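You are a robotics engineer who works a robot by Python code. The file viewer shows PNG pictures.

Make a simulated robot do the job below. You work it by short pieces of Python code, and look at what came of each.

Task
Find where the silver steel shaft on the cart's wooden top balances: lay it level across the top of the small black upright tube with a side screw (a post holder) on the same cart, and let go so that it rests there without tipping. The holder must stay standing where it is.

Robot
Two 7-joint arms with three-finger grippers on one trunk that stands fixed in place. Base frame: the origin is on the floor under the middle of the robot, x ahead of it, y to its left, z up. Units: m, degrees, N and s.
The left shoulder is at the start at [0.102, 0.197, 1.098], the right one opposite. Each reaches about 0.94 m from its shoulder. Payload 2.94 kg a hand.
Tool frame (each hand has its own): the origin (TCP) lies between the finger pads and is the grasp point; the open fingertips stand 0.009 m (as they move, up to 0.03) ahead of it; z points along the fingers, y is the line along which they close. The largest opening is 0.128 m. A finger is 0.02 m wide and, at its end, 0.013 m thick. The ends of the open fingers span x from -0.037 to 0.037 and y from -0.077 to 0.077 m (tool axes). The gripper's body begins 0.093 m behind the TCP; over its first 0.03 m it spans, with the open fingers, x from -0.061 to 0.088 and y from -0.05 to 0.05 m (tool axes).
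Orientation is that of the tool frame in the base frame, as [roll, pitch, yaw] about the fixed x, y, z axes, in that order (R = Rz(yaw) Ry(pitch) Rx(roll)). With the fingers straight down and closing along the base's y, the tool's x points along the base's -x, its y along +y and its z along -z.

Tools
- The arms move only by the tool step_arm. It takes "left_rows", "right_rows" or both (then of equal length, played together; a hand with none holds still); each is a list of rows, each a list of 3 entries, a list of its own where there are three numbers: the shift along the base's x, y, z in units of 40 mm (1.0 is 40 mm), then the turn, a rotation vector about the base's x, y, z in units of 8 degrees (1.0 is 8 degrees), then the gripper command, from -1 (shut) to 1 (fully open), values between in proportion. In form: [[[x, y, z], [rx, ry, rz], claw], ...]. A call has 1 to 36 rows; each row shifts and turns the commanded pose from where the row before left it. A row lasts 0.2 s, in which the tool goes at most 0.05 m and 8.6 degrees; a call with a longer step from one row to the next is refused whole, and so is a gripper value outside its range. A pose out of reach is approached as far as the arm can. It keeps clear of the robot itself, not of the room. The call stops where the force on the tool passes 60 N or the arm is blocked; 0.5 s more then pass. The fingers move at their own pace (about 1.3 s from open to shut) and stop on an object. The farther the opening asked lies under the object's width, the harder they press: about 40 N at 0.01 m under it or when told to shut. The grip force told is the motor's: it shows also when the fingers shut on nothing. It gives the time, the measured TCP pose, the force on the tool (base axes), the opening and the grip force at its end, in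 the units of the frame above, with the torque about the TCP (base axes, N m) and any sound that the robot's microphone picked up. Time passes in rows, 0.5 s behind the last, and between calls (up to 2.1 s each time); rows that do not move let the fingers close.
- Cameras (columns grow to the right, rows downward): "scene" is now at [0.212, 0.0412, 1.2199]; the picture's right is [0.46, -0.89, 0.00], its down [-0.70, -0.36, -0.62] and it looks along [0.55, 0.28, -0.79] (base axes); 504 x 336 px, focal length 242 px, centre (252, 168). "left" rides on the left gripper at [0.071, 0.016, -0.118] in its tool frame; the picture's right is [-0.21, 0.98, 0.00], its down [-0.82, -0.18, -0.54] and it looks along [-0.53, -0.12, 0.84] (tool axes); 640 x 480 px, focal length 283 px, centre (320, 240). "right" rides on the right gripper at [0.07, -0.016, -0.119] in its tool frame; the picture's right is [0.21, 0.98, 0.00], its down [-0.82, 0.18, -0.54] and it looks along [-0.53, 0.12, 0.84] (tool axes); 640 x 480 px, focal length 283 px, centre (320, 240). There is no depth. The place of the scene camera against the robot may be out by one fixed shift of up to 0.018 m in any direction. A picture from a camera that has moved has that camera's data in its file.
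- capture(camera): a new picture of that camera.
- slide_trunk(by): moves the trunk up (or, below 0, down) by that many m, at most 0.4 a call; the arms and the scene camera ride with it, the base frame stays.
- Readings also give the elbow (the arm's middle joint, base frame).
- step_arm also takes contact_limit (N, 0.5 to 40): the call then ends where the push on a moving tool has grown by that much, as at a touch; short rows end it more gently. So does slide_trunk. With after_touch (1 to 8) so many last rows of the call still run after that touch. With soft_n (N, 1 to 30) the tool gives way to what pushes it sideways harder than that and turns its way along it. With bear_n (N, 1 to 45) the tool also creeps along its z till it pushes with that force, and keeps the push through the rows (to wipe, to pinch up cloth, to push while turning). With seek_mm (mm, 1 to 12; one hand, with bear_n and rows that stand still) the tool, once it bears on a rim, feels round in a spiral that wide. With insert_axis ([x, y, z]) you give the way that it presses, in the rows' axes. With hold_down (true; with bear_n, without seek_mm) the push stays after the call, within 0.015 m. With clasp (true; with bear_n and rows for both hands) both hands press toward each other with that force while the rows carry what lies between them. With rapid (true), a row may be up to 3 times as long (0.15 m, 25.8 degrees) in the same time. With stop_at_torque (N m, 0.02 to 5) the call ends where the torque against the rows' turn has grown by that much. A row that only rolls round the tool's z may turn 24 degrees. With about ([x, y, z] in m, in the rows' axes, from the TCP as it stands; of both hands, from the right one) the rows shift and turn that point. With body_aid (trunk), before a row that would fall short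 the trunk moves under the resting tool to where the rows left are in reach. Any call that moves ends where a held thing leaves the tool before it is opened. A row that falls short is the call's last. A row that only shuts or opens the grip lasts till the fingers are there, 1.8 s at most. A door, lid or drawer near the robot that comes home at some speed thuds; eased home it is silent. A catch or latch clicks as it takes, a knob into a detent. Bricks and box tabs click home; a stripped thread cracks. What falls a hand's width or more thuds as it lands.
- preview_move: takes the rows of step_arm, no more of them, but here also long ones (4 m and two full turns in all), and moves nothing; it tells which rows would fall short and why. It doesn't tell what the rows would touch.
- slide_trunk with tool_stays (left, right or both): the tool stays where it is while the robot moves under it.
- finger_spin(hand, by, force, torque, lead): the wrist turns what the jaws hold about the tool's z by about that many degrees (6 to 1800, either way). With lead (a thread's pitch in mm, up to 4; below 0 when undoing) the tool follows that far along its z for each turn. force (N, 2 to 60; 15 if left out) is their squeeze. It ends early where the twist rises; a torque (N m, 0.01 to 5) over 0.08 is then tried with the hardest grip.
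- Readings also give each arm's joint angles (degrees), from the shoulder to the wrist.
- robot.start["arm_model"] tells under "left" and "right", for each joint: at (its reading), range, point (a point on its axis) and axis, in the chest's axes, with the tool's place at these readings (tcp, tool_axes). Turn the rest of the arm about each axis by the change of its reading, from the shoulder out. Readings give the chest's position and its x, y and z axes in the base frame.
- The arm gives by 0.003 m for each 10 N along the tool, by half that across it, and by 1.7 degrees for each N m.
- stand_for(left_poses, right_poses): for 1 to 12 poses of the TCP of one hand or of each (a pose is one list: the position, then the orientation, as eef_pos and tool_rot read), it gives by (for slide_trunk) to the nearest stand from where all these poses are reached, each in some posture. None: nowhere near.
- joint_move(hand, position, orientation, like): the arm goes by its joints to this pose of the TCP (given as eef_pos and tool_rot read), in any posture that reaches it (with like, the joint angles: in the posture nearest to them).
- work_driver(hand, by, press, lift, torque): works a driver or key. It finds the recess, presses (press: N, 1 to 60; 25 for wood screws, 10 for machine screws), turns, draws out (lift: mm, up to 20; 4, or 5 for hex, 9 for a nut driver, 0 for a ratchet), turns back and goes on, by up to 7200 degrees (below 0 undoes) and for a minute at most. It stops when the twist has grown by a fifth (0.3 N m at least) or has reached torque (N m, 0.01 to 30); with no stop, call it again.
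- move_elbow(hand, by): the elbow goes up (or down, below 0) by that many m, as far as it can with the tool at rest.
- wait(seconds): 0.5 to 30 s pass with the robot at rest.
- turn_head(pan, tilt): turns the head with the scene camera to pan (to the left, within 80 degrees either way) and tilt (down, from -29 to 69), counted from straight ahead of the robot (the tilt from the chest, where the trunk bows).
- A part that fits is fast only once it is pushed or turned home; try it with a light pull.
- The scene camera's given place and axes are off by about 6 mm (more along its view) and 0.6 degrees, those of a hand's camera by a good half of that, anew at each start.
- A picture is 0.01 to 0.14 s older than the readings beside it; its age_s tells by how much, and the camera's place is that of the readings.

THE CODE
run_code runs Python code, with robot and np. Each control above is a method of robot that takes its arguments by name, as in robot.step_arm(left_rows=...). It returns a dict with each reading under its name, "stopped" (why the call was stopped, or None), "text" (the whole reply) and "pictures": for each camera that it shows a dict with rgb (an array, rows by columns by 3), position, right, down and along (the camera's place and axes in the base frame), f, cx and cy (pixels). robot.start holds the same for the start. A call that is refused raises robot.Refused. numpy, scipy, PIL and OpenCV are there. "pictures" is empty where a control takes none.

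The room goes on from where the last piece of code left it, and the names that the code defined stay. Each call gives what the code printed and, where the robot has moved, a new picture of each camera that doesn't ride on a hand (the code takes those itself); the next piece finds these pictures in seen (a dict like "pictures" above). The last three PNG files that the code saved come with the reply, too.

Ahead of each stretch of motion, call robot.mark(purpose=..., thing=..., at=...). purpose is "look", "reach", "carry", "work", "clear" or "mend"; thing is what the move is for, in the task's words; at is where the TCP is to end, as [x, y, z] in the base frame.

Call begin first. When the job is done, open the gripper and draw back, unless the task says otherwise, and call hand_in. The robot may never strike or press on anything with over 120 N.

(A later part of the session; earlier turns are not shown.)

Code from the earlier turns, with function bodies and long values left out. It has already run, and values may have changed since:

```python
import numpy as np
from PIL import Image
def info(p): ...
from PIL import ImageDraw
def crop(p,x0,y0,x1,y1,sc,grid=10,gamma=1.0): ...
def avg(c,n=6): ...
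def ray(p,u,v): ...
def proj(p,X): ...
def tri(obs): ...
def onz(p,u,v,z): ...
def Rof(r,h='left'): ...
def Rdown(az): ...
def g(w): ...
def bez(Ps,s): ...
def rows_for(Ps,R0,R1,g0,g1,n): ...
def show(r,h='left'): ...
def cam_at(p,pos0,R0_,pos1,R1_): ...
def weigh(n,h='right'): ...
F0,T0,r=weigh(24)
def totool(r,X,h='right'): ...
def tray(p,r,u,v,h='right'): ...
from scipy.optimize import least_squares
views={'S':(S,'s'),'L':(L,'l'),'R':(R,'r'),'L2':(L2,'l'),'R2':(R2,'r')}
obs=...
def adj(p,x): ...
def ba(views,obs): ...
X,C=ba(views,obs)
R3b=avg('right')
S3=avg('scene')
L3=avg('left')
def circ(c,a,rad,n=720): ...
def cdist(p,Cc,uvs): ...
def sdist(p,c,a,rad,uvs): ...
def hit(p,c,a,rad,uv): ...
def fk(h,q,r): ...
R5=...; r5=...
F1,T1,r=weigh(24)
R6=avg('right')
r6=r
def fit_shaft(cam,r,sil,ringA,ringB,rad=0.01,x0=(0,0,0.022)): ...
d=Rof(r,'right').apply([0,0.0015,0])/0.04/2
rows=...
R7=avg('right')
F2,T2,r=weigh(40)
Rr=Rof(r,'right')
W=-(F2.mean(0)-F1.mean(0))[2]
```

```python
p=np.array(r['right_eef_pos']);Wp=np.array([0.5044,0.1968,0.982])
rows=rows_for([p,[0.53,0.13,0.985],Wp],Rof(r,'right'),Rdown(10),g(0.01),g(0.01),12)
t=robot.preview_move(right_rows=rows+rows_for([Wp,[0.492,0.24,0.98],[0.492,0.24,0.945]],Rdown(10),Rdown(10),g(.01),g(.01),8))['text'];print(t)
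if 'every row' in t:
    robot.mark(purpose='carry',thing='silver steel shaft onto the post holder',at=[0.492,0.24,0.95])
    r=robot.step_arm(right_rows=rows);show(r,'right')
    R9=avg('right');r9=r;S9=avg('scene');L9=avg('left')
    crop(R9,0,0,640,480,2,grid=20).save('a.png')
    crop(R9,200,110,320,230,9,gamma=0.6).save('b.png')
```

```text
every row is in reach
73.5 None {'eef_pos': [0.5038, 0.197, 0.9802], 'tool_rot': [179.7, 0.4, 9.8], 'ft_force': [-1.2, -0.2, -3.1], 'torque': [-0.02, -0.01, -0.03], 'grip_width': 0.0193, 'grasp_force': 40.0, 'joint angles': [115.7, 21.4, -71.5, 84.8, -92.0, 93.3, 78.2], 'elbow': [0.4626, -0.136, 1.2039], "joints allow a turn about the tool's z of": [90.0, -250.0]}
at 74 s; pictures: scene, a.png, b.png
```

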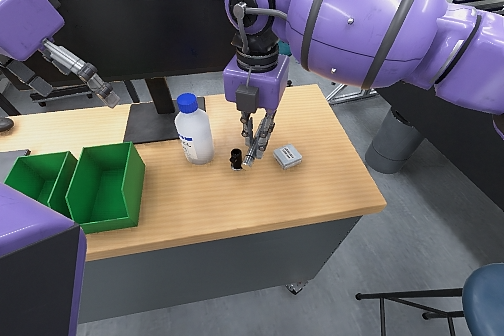

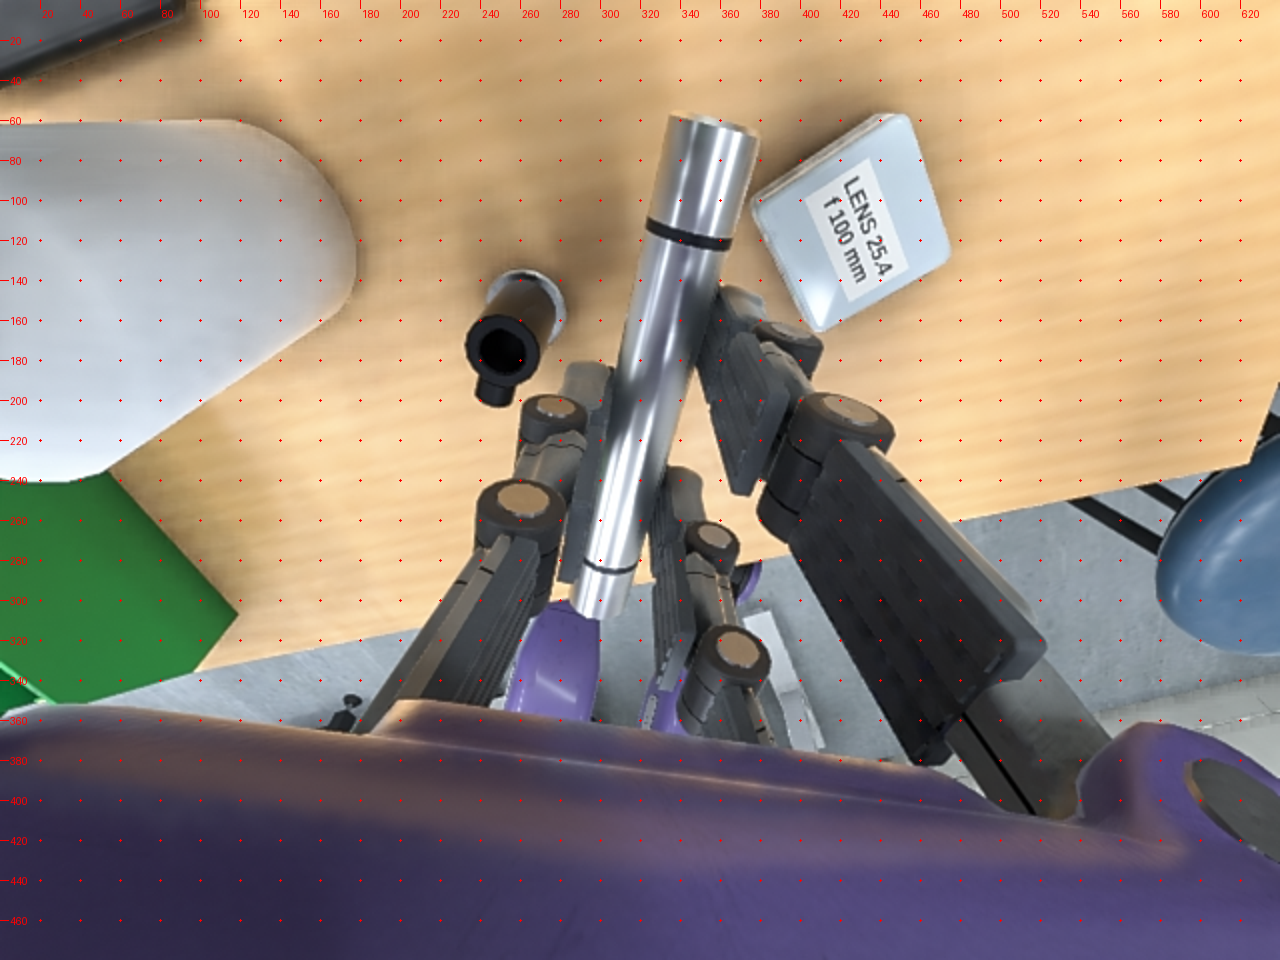

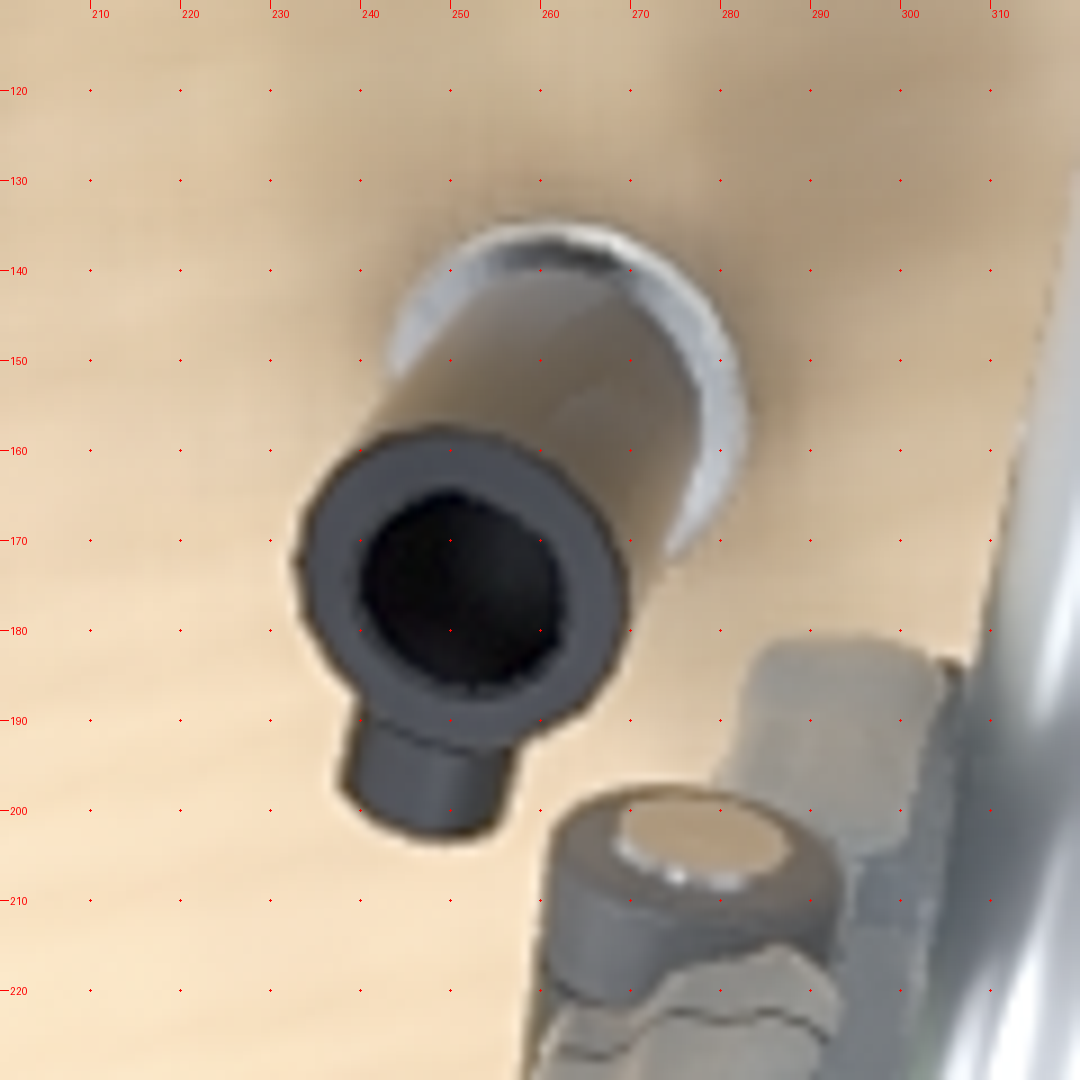

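```python
rim=[(232.6,172),(236,164),(242,158.8),(250,157.3),(258,159.5),(265,165.5),(269.7,176),(268,184),(263,190),(253,193.3),(240,187.5),(234.5,180)]
for cam in (R9,adj(R9,C[2])):
    for rad in (0.0125,0.0127):
        f=least_squares(lambda x:cdist(cam,circ(x,[0,0,1],rad),rim),[0.492,0.24,0.916],x_scale=0.001);print(rad,f.x.round(4),totool(r9,f.x).round(4),np.abs(f.fun).max().round(2))
    xs=fit_shaft(cam,r9,[(323.3,110.8),(366,122),(319,281),(284.8,297),(379.7,69),(347,187)],[(328,114),(338,118.2),(348,121),(358,122.4)],[(294,281.5),(301,284.9),(308,285.7),(315,284.5)])
views.update({'R3':(R3b,'r'),'R5':(R5,'r'),'R6':(R6,'r'),'R9':(R9,'r'),'S3':(S3,'s'),'L3':(L3,'l')})
obs['htop']=obs['htop'][:3]+[('R9',251.2,175.5)]
obs['hbase']=obs['hbase'][:4]+[('R9',263,155.5)]
obs['nA']=[('R3',277.7,129.3),('R5',344,105.35),('R6',346.75,116.75),('S3',317.5,111)]
obs['nB']=[('R3',108,183),('R5',309.7,245.4),('R6',305.6,277),('S3',334,143),('L3',102.5,272.7)]
obs['knob']=[('S',221.5,136),('L',245.5,198.3),('L2',158.5,217.3),('R9',247.2,197.5)]
X,C2=ba(views,obs)
cam=adj(R9,C2[2])
for rad in (0.0125,0.0127):
    f=least_squares(lambda x:cdist(cam,circ(x,[0,0,1],rad),rim),[0.492,0.24,0.916],x_scale=0.001);print(rad,f.x.round(4),totool(r9,f.x).round(4),np.abs(f.fun).max().round(2))
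xs=fit_shaft(cam,r9,[(323.3,110.8),(366,122),(319,281),(284.8,297),(379.7,69),(347,187)],[(328,114),(338,118.2),(348,121),(358,122.4)],[(294,281.5),(301,284.9),(308,285.7),(315,284.5)])
crop(S9,215,110,305,185,12,gamma=0.6).save('a.png');crop(L9,100,180,220,300,9,gamma=0.7).save('b.png')
```

```text
0.0125 [0.4911 0.2403 0.9129] [-0.0047 -0.0452  0.0671] 0.54
0.0127 [0.4898 0.2405 0.9099] [-0.0059 -0.0457  0.0701] 0.54
tool c [0.0003 0.0023 0.0247] yaw,tilt [ 0.1  -0.22] half 0.0486 world [0.5043 0.1947 0.9555] [ 0.9857  0.1685 -0.0031] res 1.65
0.0125 [0.4872 0.2394 0.9107] [-0.0086 -0.0449  0.0693] 0.54
0.0127 [0.4859 0.2396 0.9078] [-0.0099 -0.0454  0.0723] 0.54
tool c [-0.0006  0.0023  0.0241] yaw,tilt [-0.16 -0.46] half 0.0488 world [0.5034 0.1945 0.9561] [0.9849 0.1731 0.001 ] res 0.7
htop [0.49   0.2395 0.9175] [0.0006 0.0005 0.0023]
hbase [0.4906 0.2394 0.8704] [0.0008 0.0006 0.0025]
cn [ 0.5497 -0.1016  0.8672] [0.001  0.0009 0.0026]
cf [0.9178 0.1776 0.8671] [0.0019 0.0013 0.0026]
gA [0.6829 0.1237 0.8809] [0.0005 0.0005 0.0025]
gB [0.6978 0.028  0.881 ] [0.0006 0.0007 0.0025]
cap [0.4799 0.3408 1.0343] [0.0013 0.0009 0.0023]
nA [0.6557 0.1059 0.8851] [0.0003 0.0006 0.0029]
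nB [0.5801 0.0471 0.8807] [0.0007 0.0008 0.0025]
knob [0.4693 0.2385 0.9097] [0.0007 0.0005 0.0023]
[[ 0.0007 -0.0009 -0.0117 -0.0014 -0.0015 -0.0052]
 [-0.0013 -0.0017  0.0006  0.0002  0.0001 -0.0071]
 [-0.001   0.0021  0.0036 -0.0001  0.0004 -0.0067]] maxres 4.2466723865435085
0.0125 [0.487  0.2398 0.9112] [-0.0088 -0.0454  0.0688] 0.54
0.0127 [0.4857 0.2401 0.9083] [-0.01   -0.0459  0.0718] 0.54
tool c [-0.0007  0.0017  0.0235] yaw,tilt [-0.33 -0.56] half 0.0488 world [0.5033 0.1951 0.9568] [0.9844 0.1759 0.0028] res 0.7
at 74 s; pictures: a.png, b.png
```

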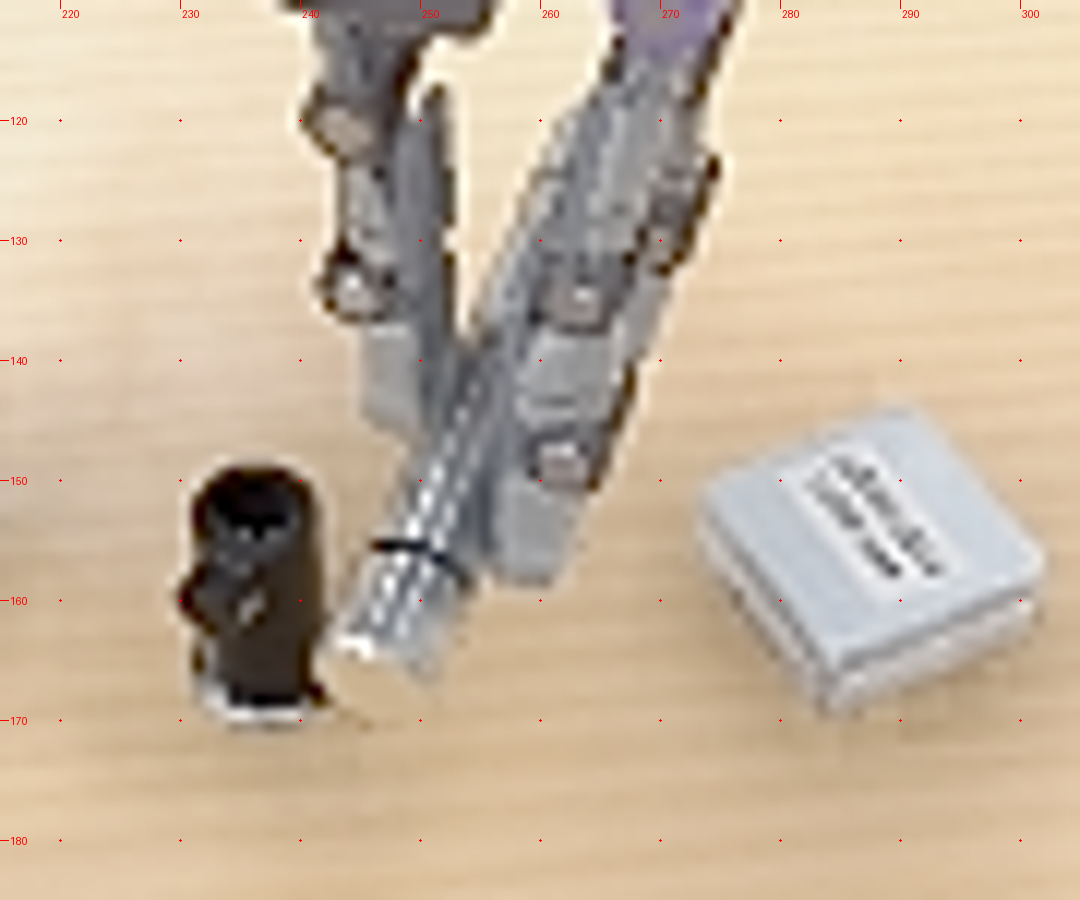

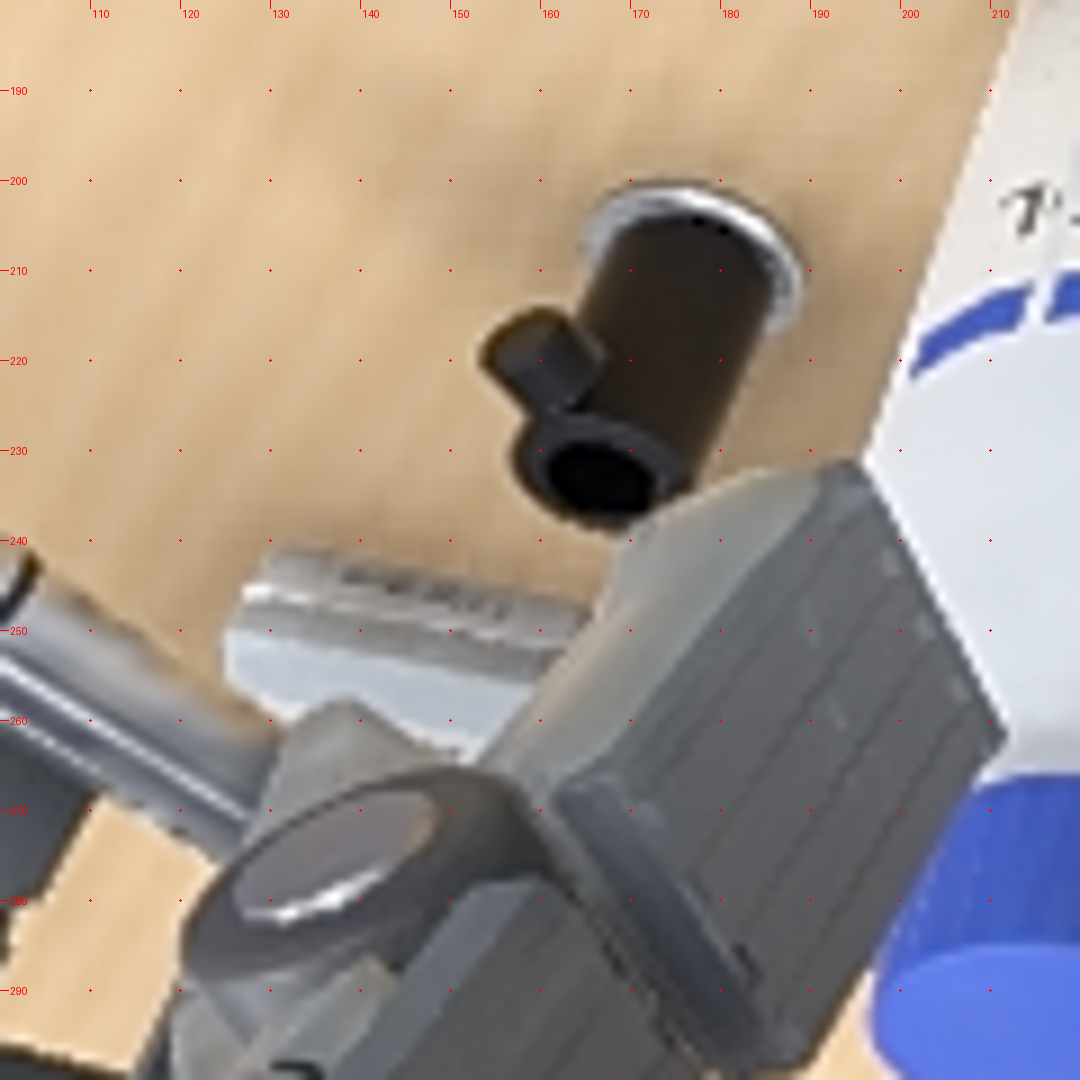

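```python
p=np.array(r['right_eef_pos']);Tg=np.array([0.4897,0.2411,0.958])
rows=rows_for([p,[Tg[0],Tg[1],p[2]],Tg],Rdown(10),Rdown(10),g(0.01),g(0.01),8)
r=robot.step_arm(right_rows=rows);show(r,'right')
r=robot.wait(seconds=0.5);show(r,'right')
R10=avg('right');r10=r;S10=avg('scene');L10=avg('left')
def overlay(p,curves,box,sc,gamma=0.7):
    im=crop(p,*box,sc,gamma=gamma);d=ImageDraw.Draw(im)
    for cam,Cc in curves:
        d.line([tuple(q) for q in (proj(cam,Cc)-box[:2])*sc],fill=(0,255,0))
    return im
Hc=np.array([0.490,0.2396,0.917])
cam=adj(R10,C2[2])
overlay(R10,[(cam,circ(Hc,[0,0,1],0.012)),(cam,circ(Hc-[0,0,0.047],[0,0,1],0.0158))],(260,110,400,250),8).save('a.png')
crop(S10,200,115,275,185,13,gamma=0.6).save('b.png');crop(L10,100,170,220,280,9,gamma=0.7).save('c.png')
```

```text
75.4 None {'eef_pos': [0.4914, 0.2405, 0.9585], 'tool_rot': [179.8, 0.0, 9.9], 'ft_force': [-0.3, 0.0, -3.5], 'torque': [-0.01, -0.02, -0.02], 'grip_width': 0.0193, 'grasp_force': 39.9, 'joint angles': [116.0, 14.4, -73.2, 79.1, -93.9, 91.3, 79.3], 'elbow': [0.4544, -0.0971, 1.1929], "joints allow a turn about the tool's z of": [90.0, -250.0]}
75.9 None {'eef_pos': [0.4913, 0.2405, 0.9587], 'tool_rot': [179.9, 0.0, 9.9], 'ft_force': [0.1, -0.8, -3.4], 'mean force': [0.09, 0.61, -3.55], 'torque': [0.01, 0.01, -0.03], 'grip_width': 0.0193, 'grasp_force': 40.0, 'joint angles': [116.0, 14.4, -73.1, 79.1, -93.9, 91.3, 79.3], 'elbow': [0.4544, -0.0971, 1.1929]}
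at 76 s; pictures: scene, a.png, b.png, c.png
```

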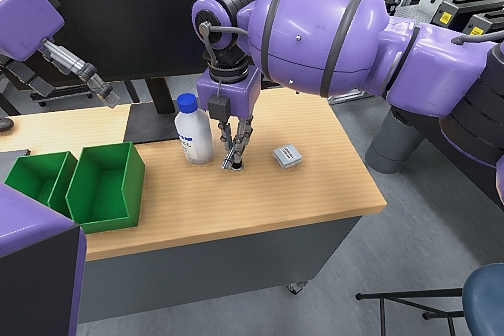

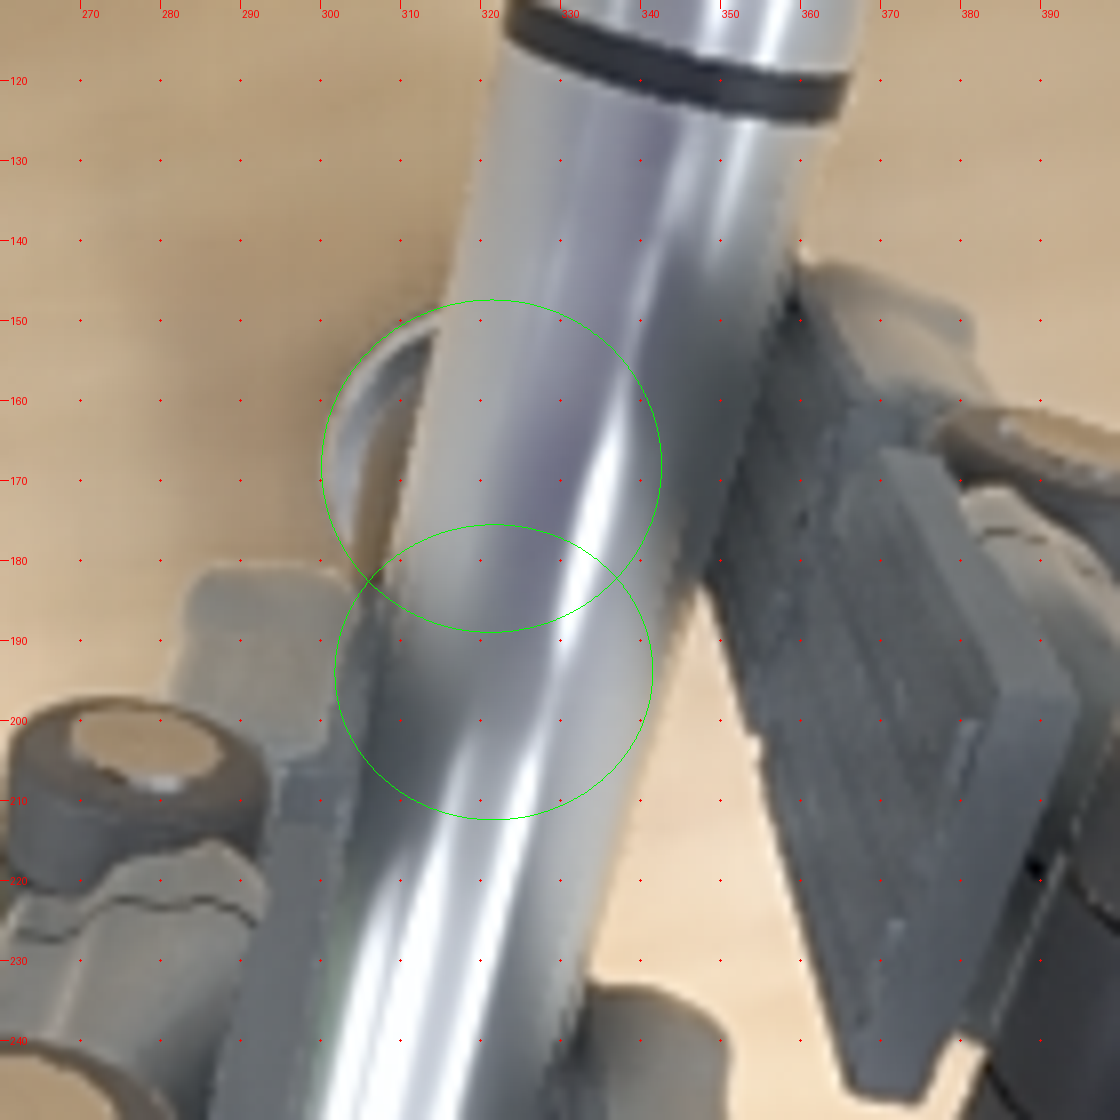

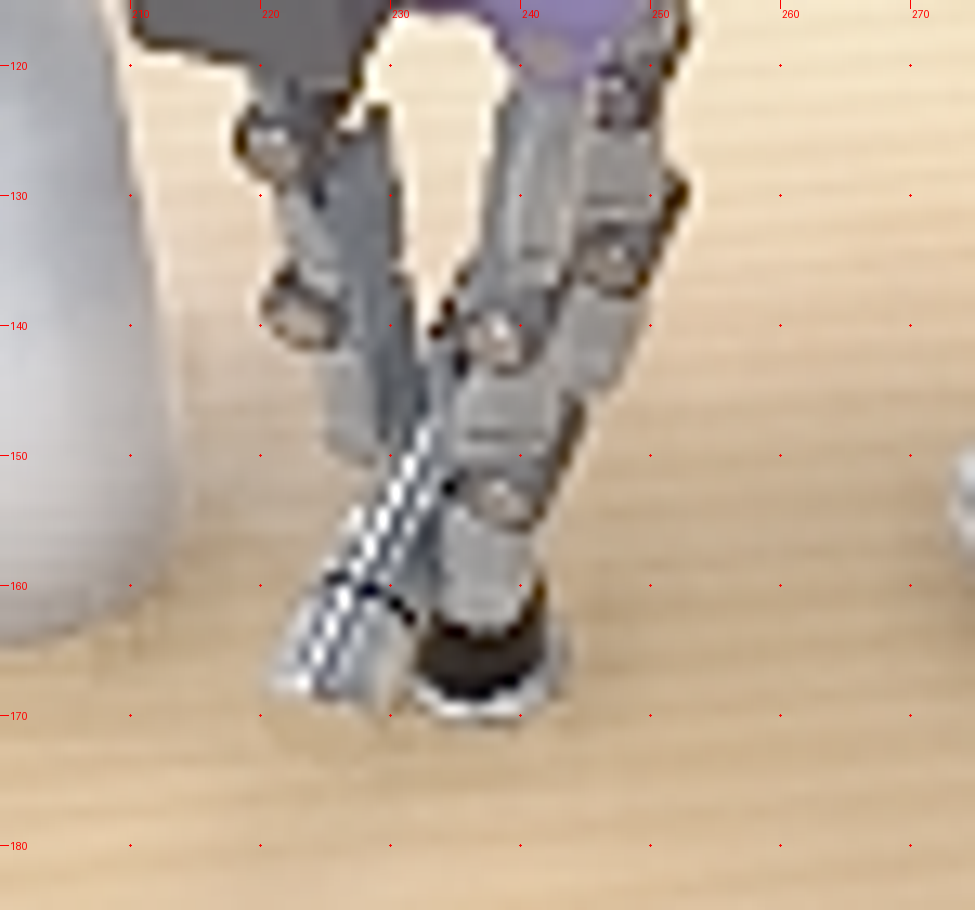

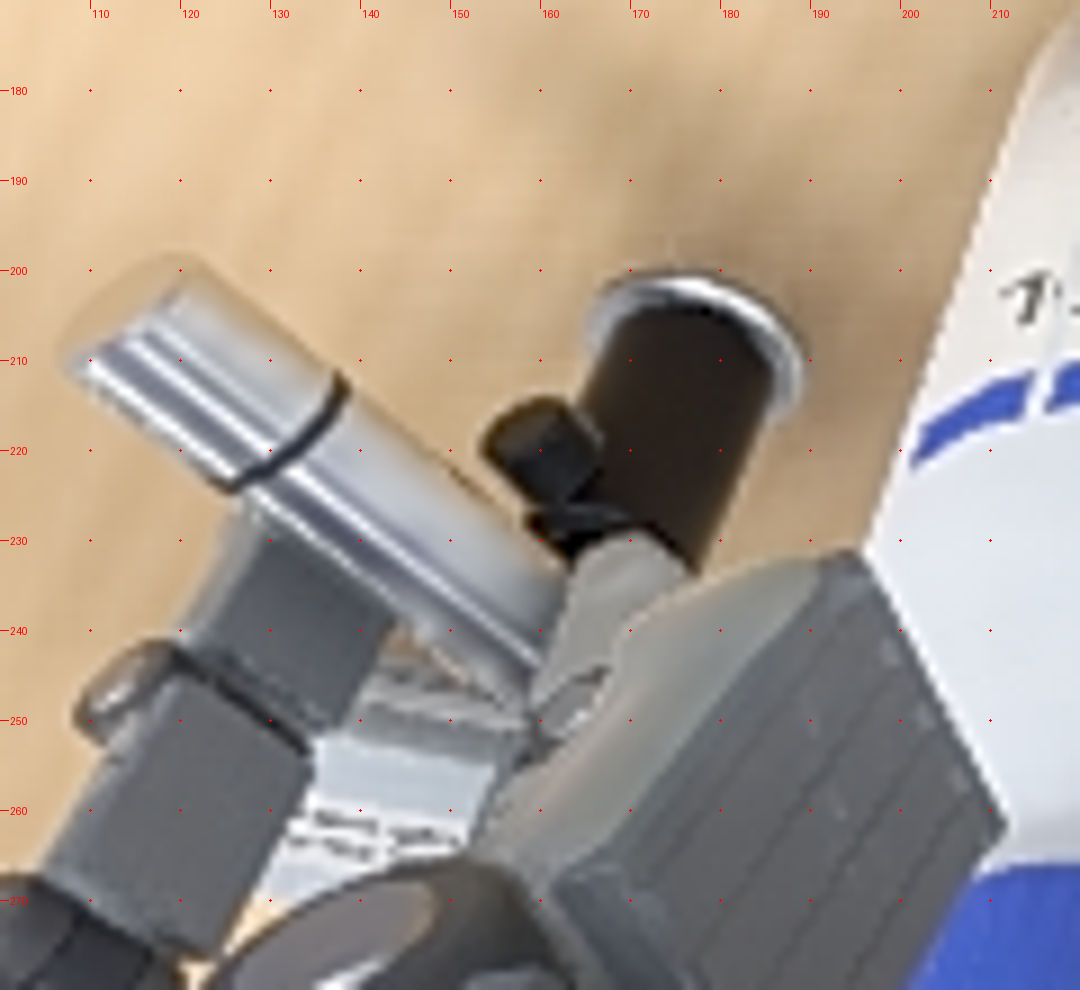

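```python
dz=[1.5,2,1.5]+[0.6]*16
rows=[[[(-0.0004 if i<3 else 0)/0.04,(0.0001 if i<3 else 0)/0.04,-d_/40],[0,0,0],g(0.01)] for i,d_ in enumerate(dz)]
r=robot.step_arm(right_rows=rows,contact_limit=2.0);show(r,'right')
F3,T3,r=weigh(6);show(r,'right')
R11=avg('right');r11=r;L11=avg('left')
cam=adj(R11,C2[2])
overlay(R11,[(cam,circ(Hc,[0,0,1],0.012)),(cam,circ(Hc-[0,0,0.047],[0,0,1],0.0158))],(220,40,440,330),4).save('a.png')
crop(L11,100,170,220,280,9,gamma=0.7).save('c.png')
```

```text
78.5 stopped in row 10 (right hand): the force on the tool changed by as much as was asked; the commanded pose now lies on the row's line, as far along as the tool got {'eef_pos': [0.4901, 0.2399, 0.952], 'tool_rot': [179.9, 0.0, 9.9], 'ft_force': [-0.3, -0.4, -3.2], 'torque': [0.0, -0.02, 0.0], 'grip_width': 0.0193, 'grasp_force': 39.4, 'joint angles': [115.4, 14.3, -73.6, 79.2, -94.4, 90.7, 79.3], 'elbow': [0.4562, -0.094, 1.1875], "joints allow a turn about the tool's z of": [90.0, -250.0]}
F [-0.185  0.083 -3.145] [0.117 0.104 0.066] T [0.     0.0067 0.0017] [0.0097 0.0093 0.0072]
81.6 None {'eef_pos': [0.4902, 0.2399, 0.952], 'tool_rot': [179.9, 0.0, 9.9], 'ft_force': [-0.5, 0.6, -3.3], 'mean force': [0.21, 0.0, -3.07], 'torque': [0.0, -0.01, 0.02], 'grip_width': 0.0193, 'grasp_force': 39.9, 'joint angles': [115.4, 14.3, -73.6, 79.2, -94.4, 90.7, 79.3], 'elbow': [0.4562, -0.094, 1.1875]}
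at 82 s; pictures: scene, a.png, c.png
```

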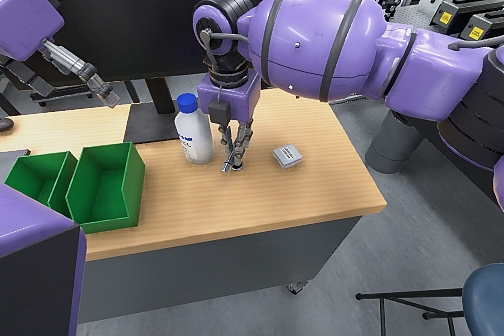

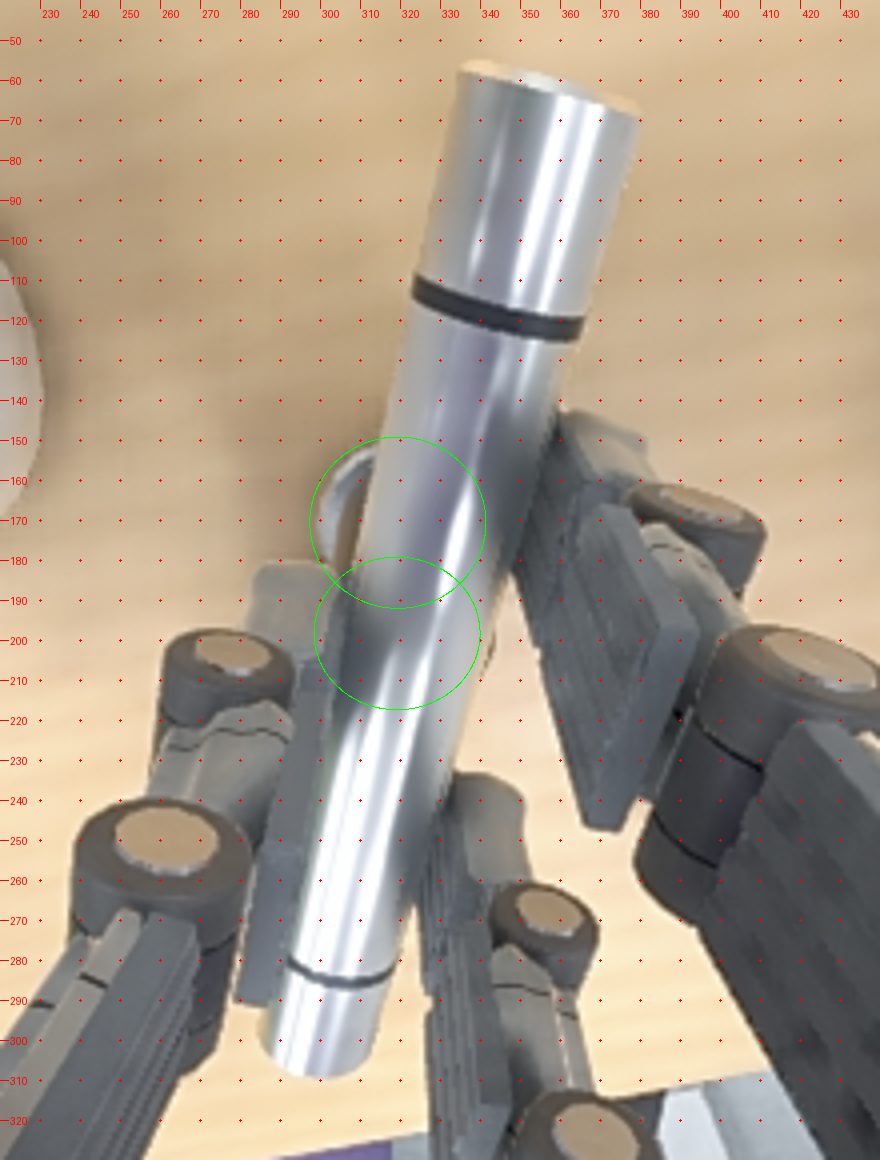

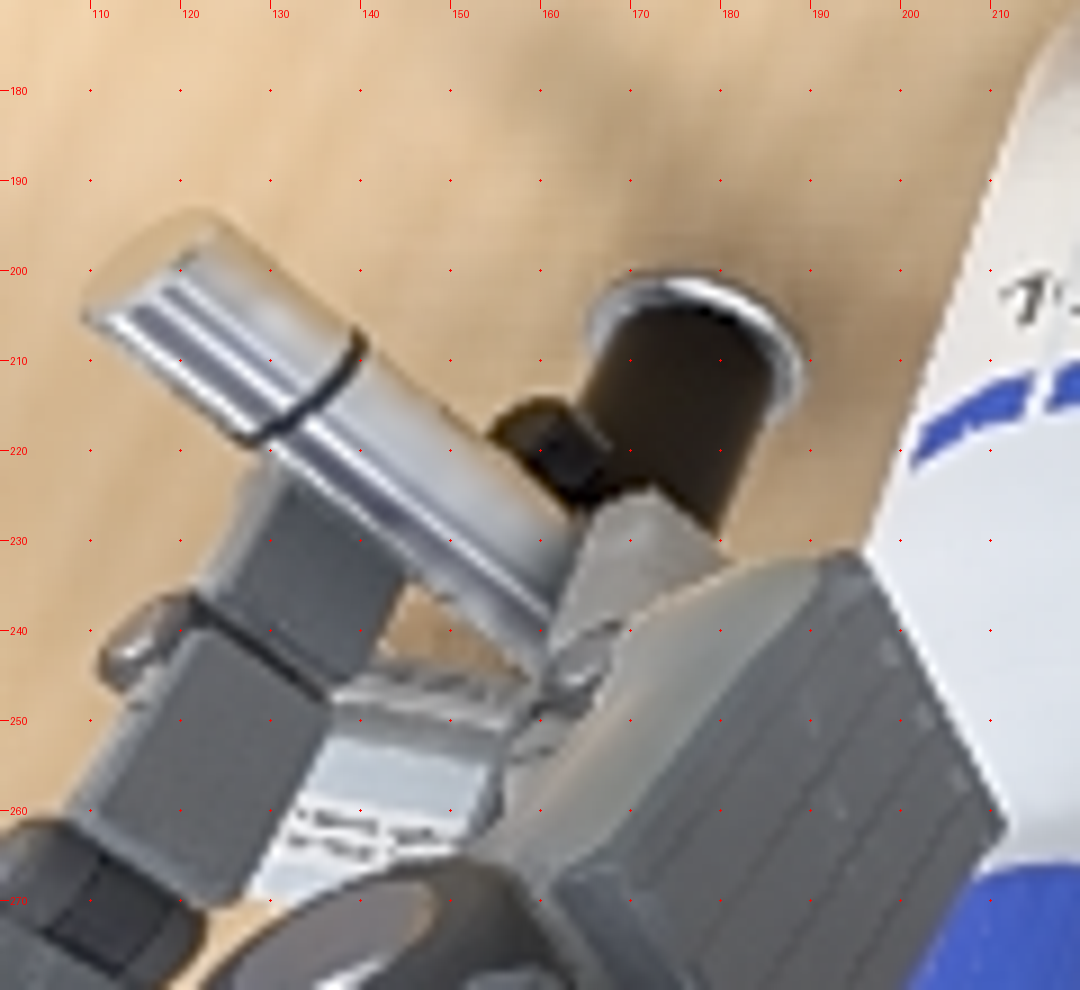

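```python
z0=[[0,0,0],[0,0,0],g(0.01)]
r=robot.step_arm(right_rows=[[[0,0,-0.4/40],[0,0,0],g(0.01)]]*2+[z0]*3);show(r,'right')
F4,T4,r=weigh(8);show(r,'right')
```

```text
82.6 None {'eef_pos': [0.49, 0.2416, 0.9513], 'tool_rot': [179.8, -0.1, 9.9], 'ft_force': [-0.1, -0.7, 0.0], 'mean force': [-0.28, -0.37, -0.42], 'torque': [0.01, 0.0, 0.0], 'grip_width': 0.0193, 'grasp_force': 39.9, 'joint angles': [115.4, 14.2, -73.6, 79.1, -94.4, 90.7, 79.4], 'elbow': [0.4541, -0.0937, 1.188], "joints allow a turn about the tool's z of": [90.0, -250.0]}
F [ 0.375 -0.358 -0.182] [0.08  0.065 0.089] T [-0.     -0.02   -0.0025] [0.0068 0.0073 0.0049]
86.7 None {'eef_pos': [0.4899, 0.2417, 0.9513], 'tool_rot': [179.9, -0.1, 9.9], 'ft_force': [0.1, 0.1, 0.2], 'mean force': [0.38, -0.43, -0.23], 'torque': [-0.01, -0.03, 0.0], 'grip_width': 0.0193, 'grasp_force': 39.7, 'joint angles': [115.4, 14.2, -73.6, 79.1, -94.4, 90.7, 79.4], 'elbow': [0.4541, -0.0937, 1.188]}
at 87 s; pictures: scene
```

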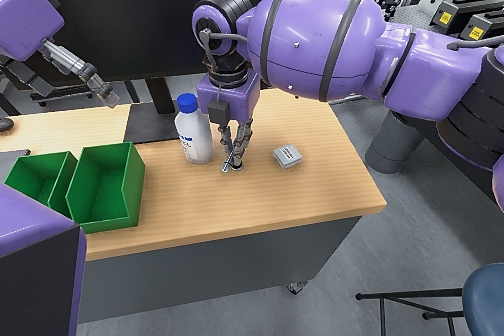

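```python
R12=avg('right');r12=r;L12=avg('left')
cam=adj(R12,C2[2])
a=overlay(R12,[(cam,circ(Hc,[0,0,1],0.012)),(cam,circ(Hc-[0,0,0.047],[0,0,1],0.0158))],(280,130,370,240),8)
cam=adj(R11,C2[2])
b=overlay(R11,[(cam,circ(Hc,[0,0,1],0.012)),(cam,circ(Hc-[0,0,0.047],[0,0,1],0.0158))],(280,130,370,240),8)
Image.fromarray(np.hstack([np.array(b),np.array(a)])).save('a.png')
Image.fromarray(np.hstack([np.array(crop(q,130,185,200,250,10,gamma=0.7)) for q in (L11,L12)])).save('c.png')
```

```text
at 87 s; pictures: a.png, c.png
```

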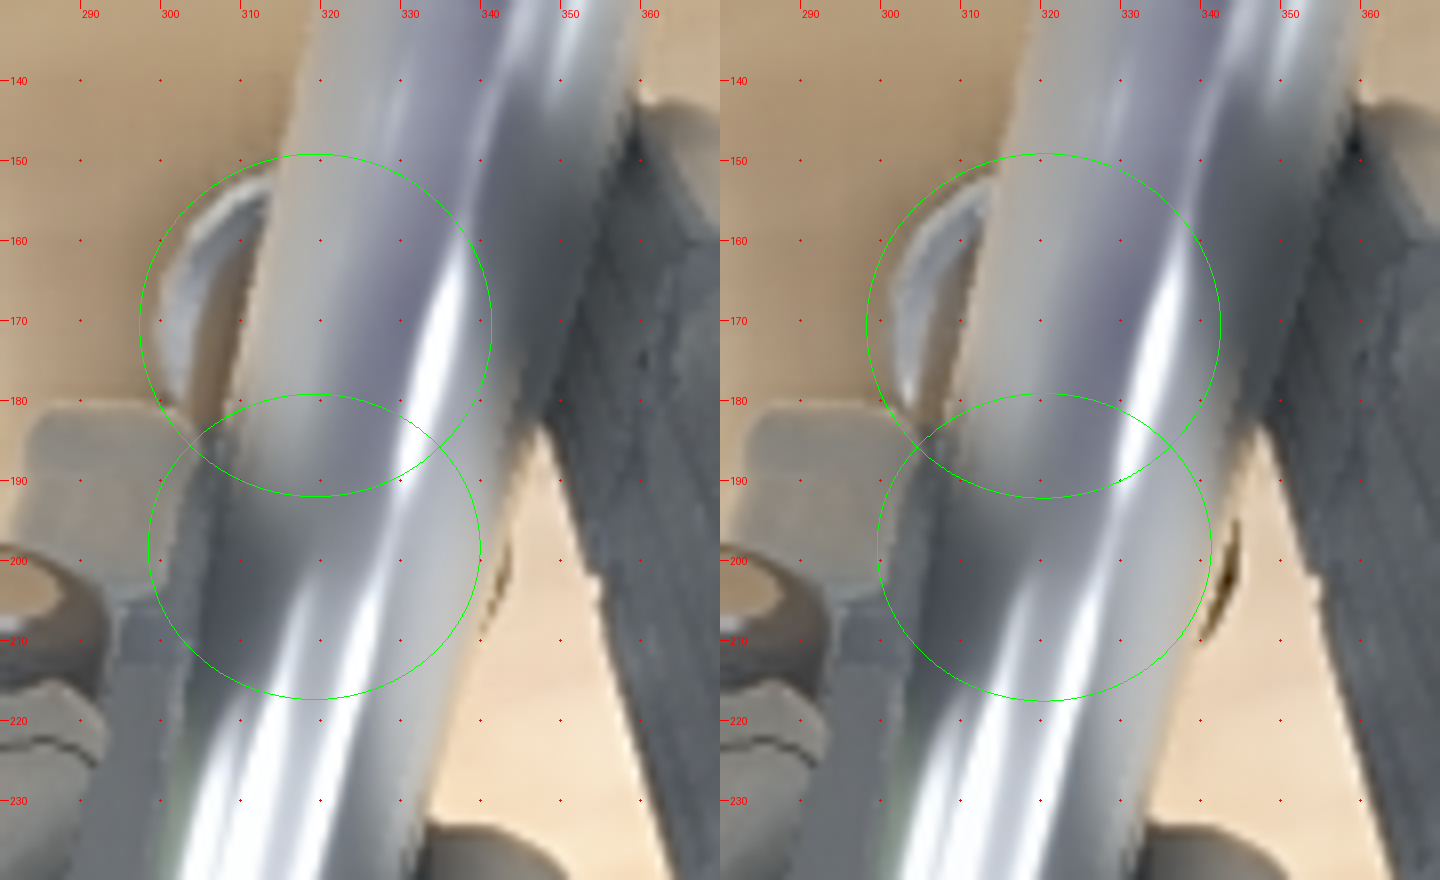

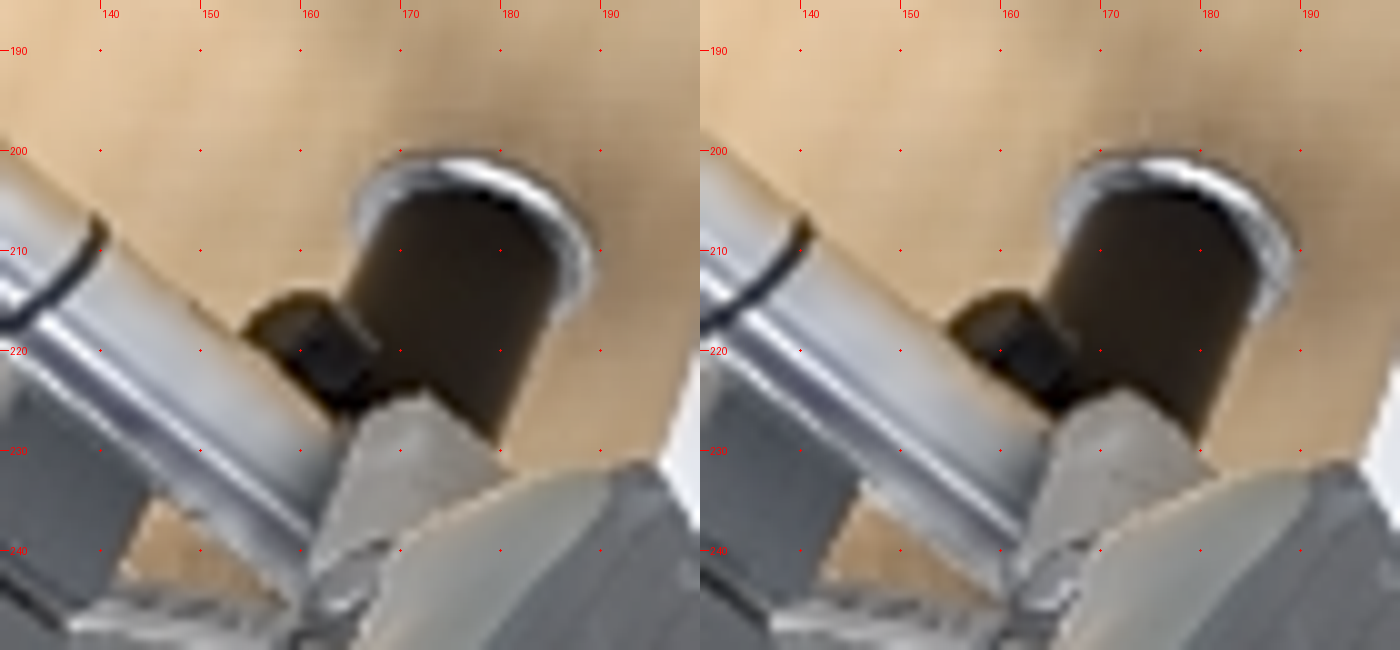

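```python
robot.mark(purpose='clear',thing='silver steel shaft on the post holder',at=[0.49,0.2417,0.9513])
r=robot.step_arm(right_rows=[[[0,0,0],[0,0,0],g(w_)] for w_ in (0.0135,0.017,0.017,0.0205,0.0205,0.024,0.024,0.024)]);show(r,'right')
Q=[avg('right',3)]
r=robot.wait(seconds=1.0);Q.append(avg('right',3))
r=robot.wait(seconds=1.5);Q.append(avg('right',3));show(r,'right')
Image.fromarray(np.hstack([np.array(crop(q,270,45,390,320,4,gamma=0.8)) for q in [R12]+Q])).save('a.png')
L13=avg('left')
Image.fromarray(np.hstack([np.array(crop(q,100,185,200,260,8,gamma=0.7)) for q in (L12,L13)])).save('c.png')
def ringc(p,box=(315,100,375,135)):
    a=p['rgb'][box[1]:box[3],box[0]:box[2]].mean(2);m=np.clip(80-a,0,30);yy,xx=np.mgrid[box[1]:box[3],box[0]:box[2]]
    return np.round([(m*xx).sum()/m.sum(),(m*yy).sum()/m.sum()],2)
print([ringc(q) for q in [R12]+Q])
```

```text
88.8 None {'eef_pos': [0.4889, 0.2397, 0.9499], 'tool_rot': [179.9, -0.1, 9.9], 'ft_force': [0.3, -0.4, -1.2], 'mean force': [0.0, -0.18, 0.01], 'torque': [0.03, 0.03, 0.0], 'grip_width': 0.0237, 'grasp_force': 0.2, 'joint angles': [115.3, 14.2, -73.7, 79.1, -94.5, 90.6, 79.4], 'elbow': [0.4561, -0.0952, 1.1911], "joints allow a turn about the tool's z of": [90.0, -250.0]}
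91.3 None {'eef_pos': [0.4889, 0.2398, 0.9499], 'tool_rot': [179.9, -0.1, 9.9], 'ft_force': [0.3, 0.4, 1.2], 'mean force': [0.17, 0.1, -0.24], 'torque': [0.04, -0.03, 0.01], 'grip_width': 0.0237, 'grasp_force': 0.0, 'joint angles': [115.4, 14.2, -73.7, 79.1, -94.5, 90.6, 79.4], 'elbow': [0.4541, -0.0956, 1.1854]}
[array([342.85, 118.08]), array([343.74, 118.81]), array([343.89, 118.82]), array([343.88, 118.83])]
at 91 s; pictures: scene, a.png, c.png
```

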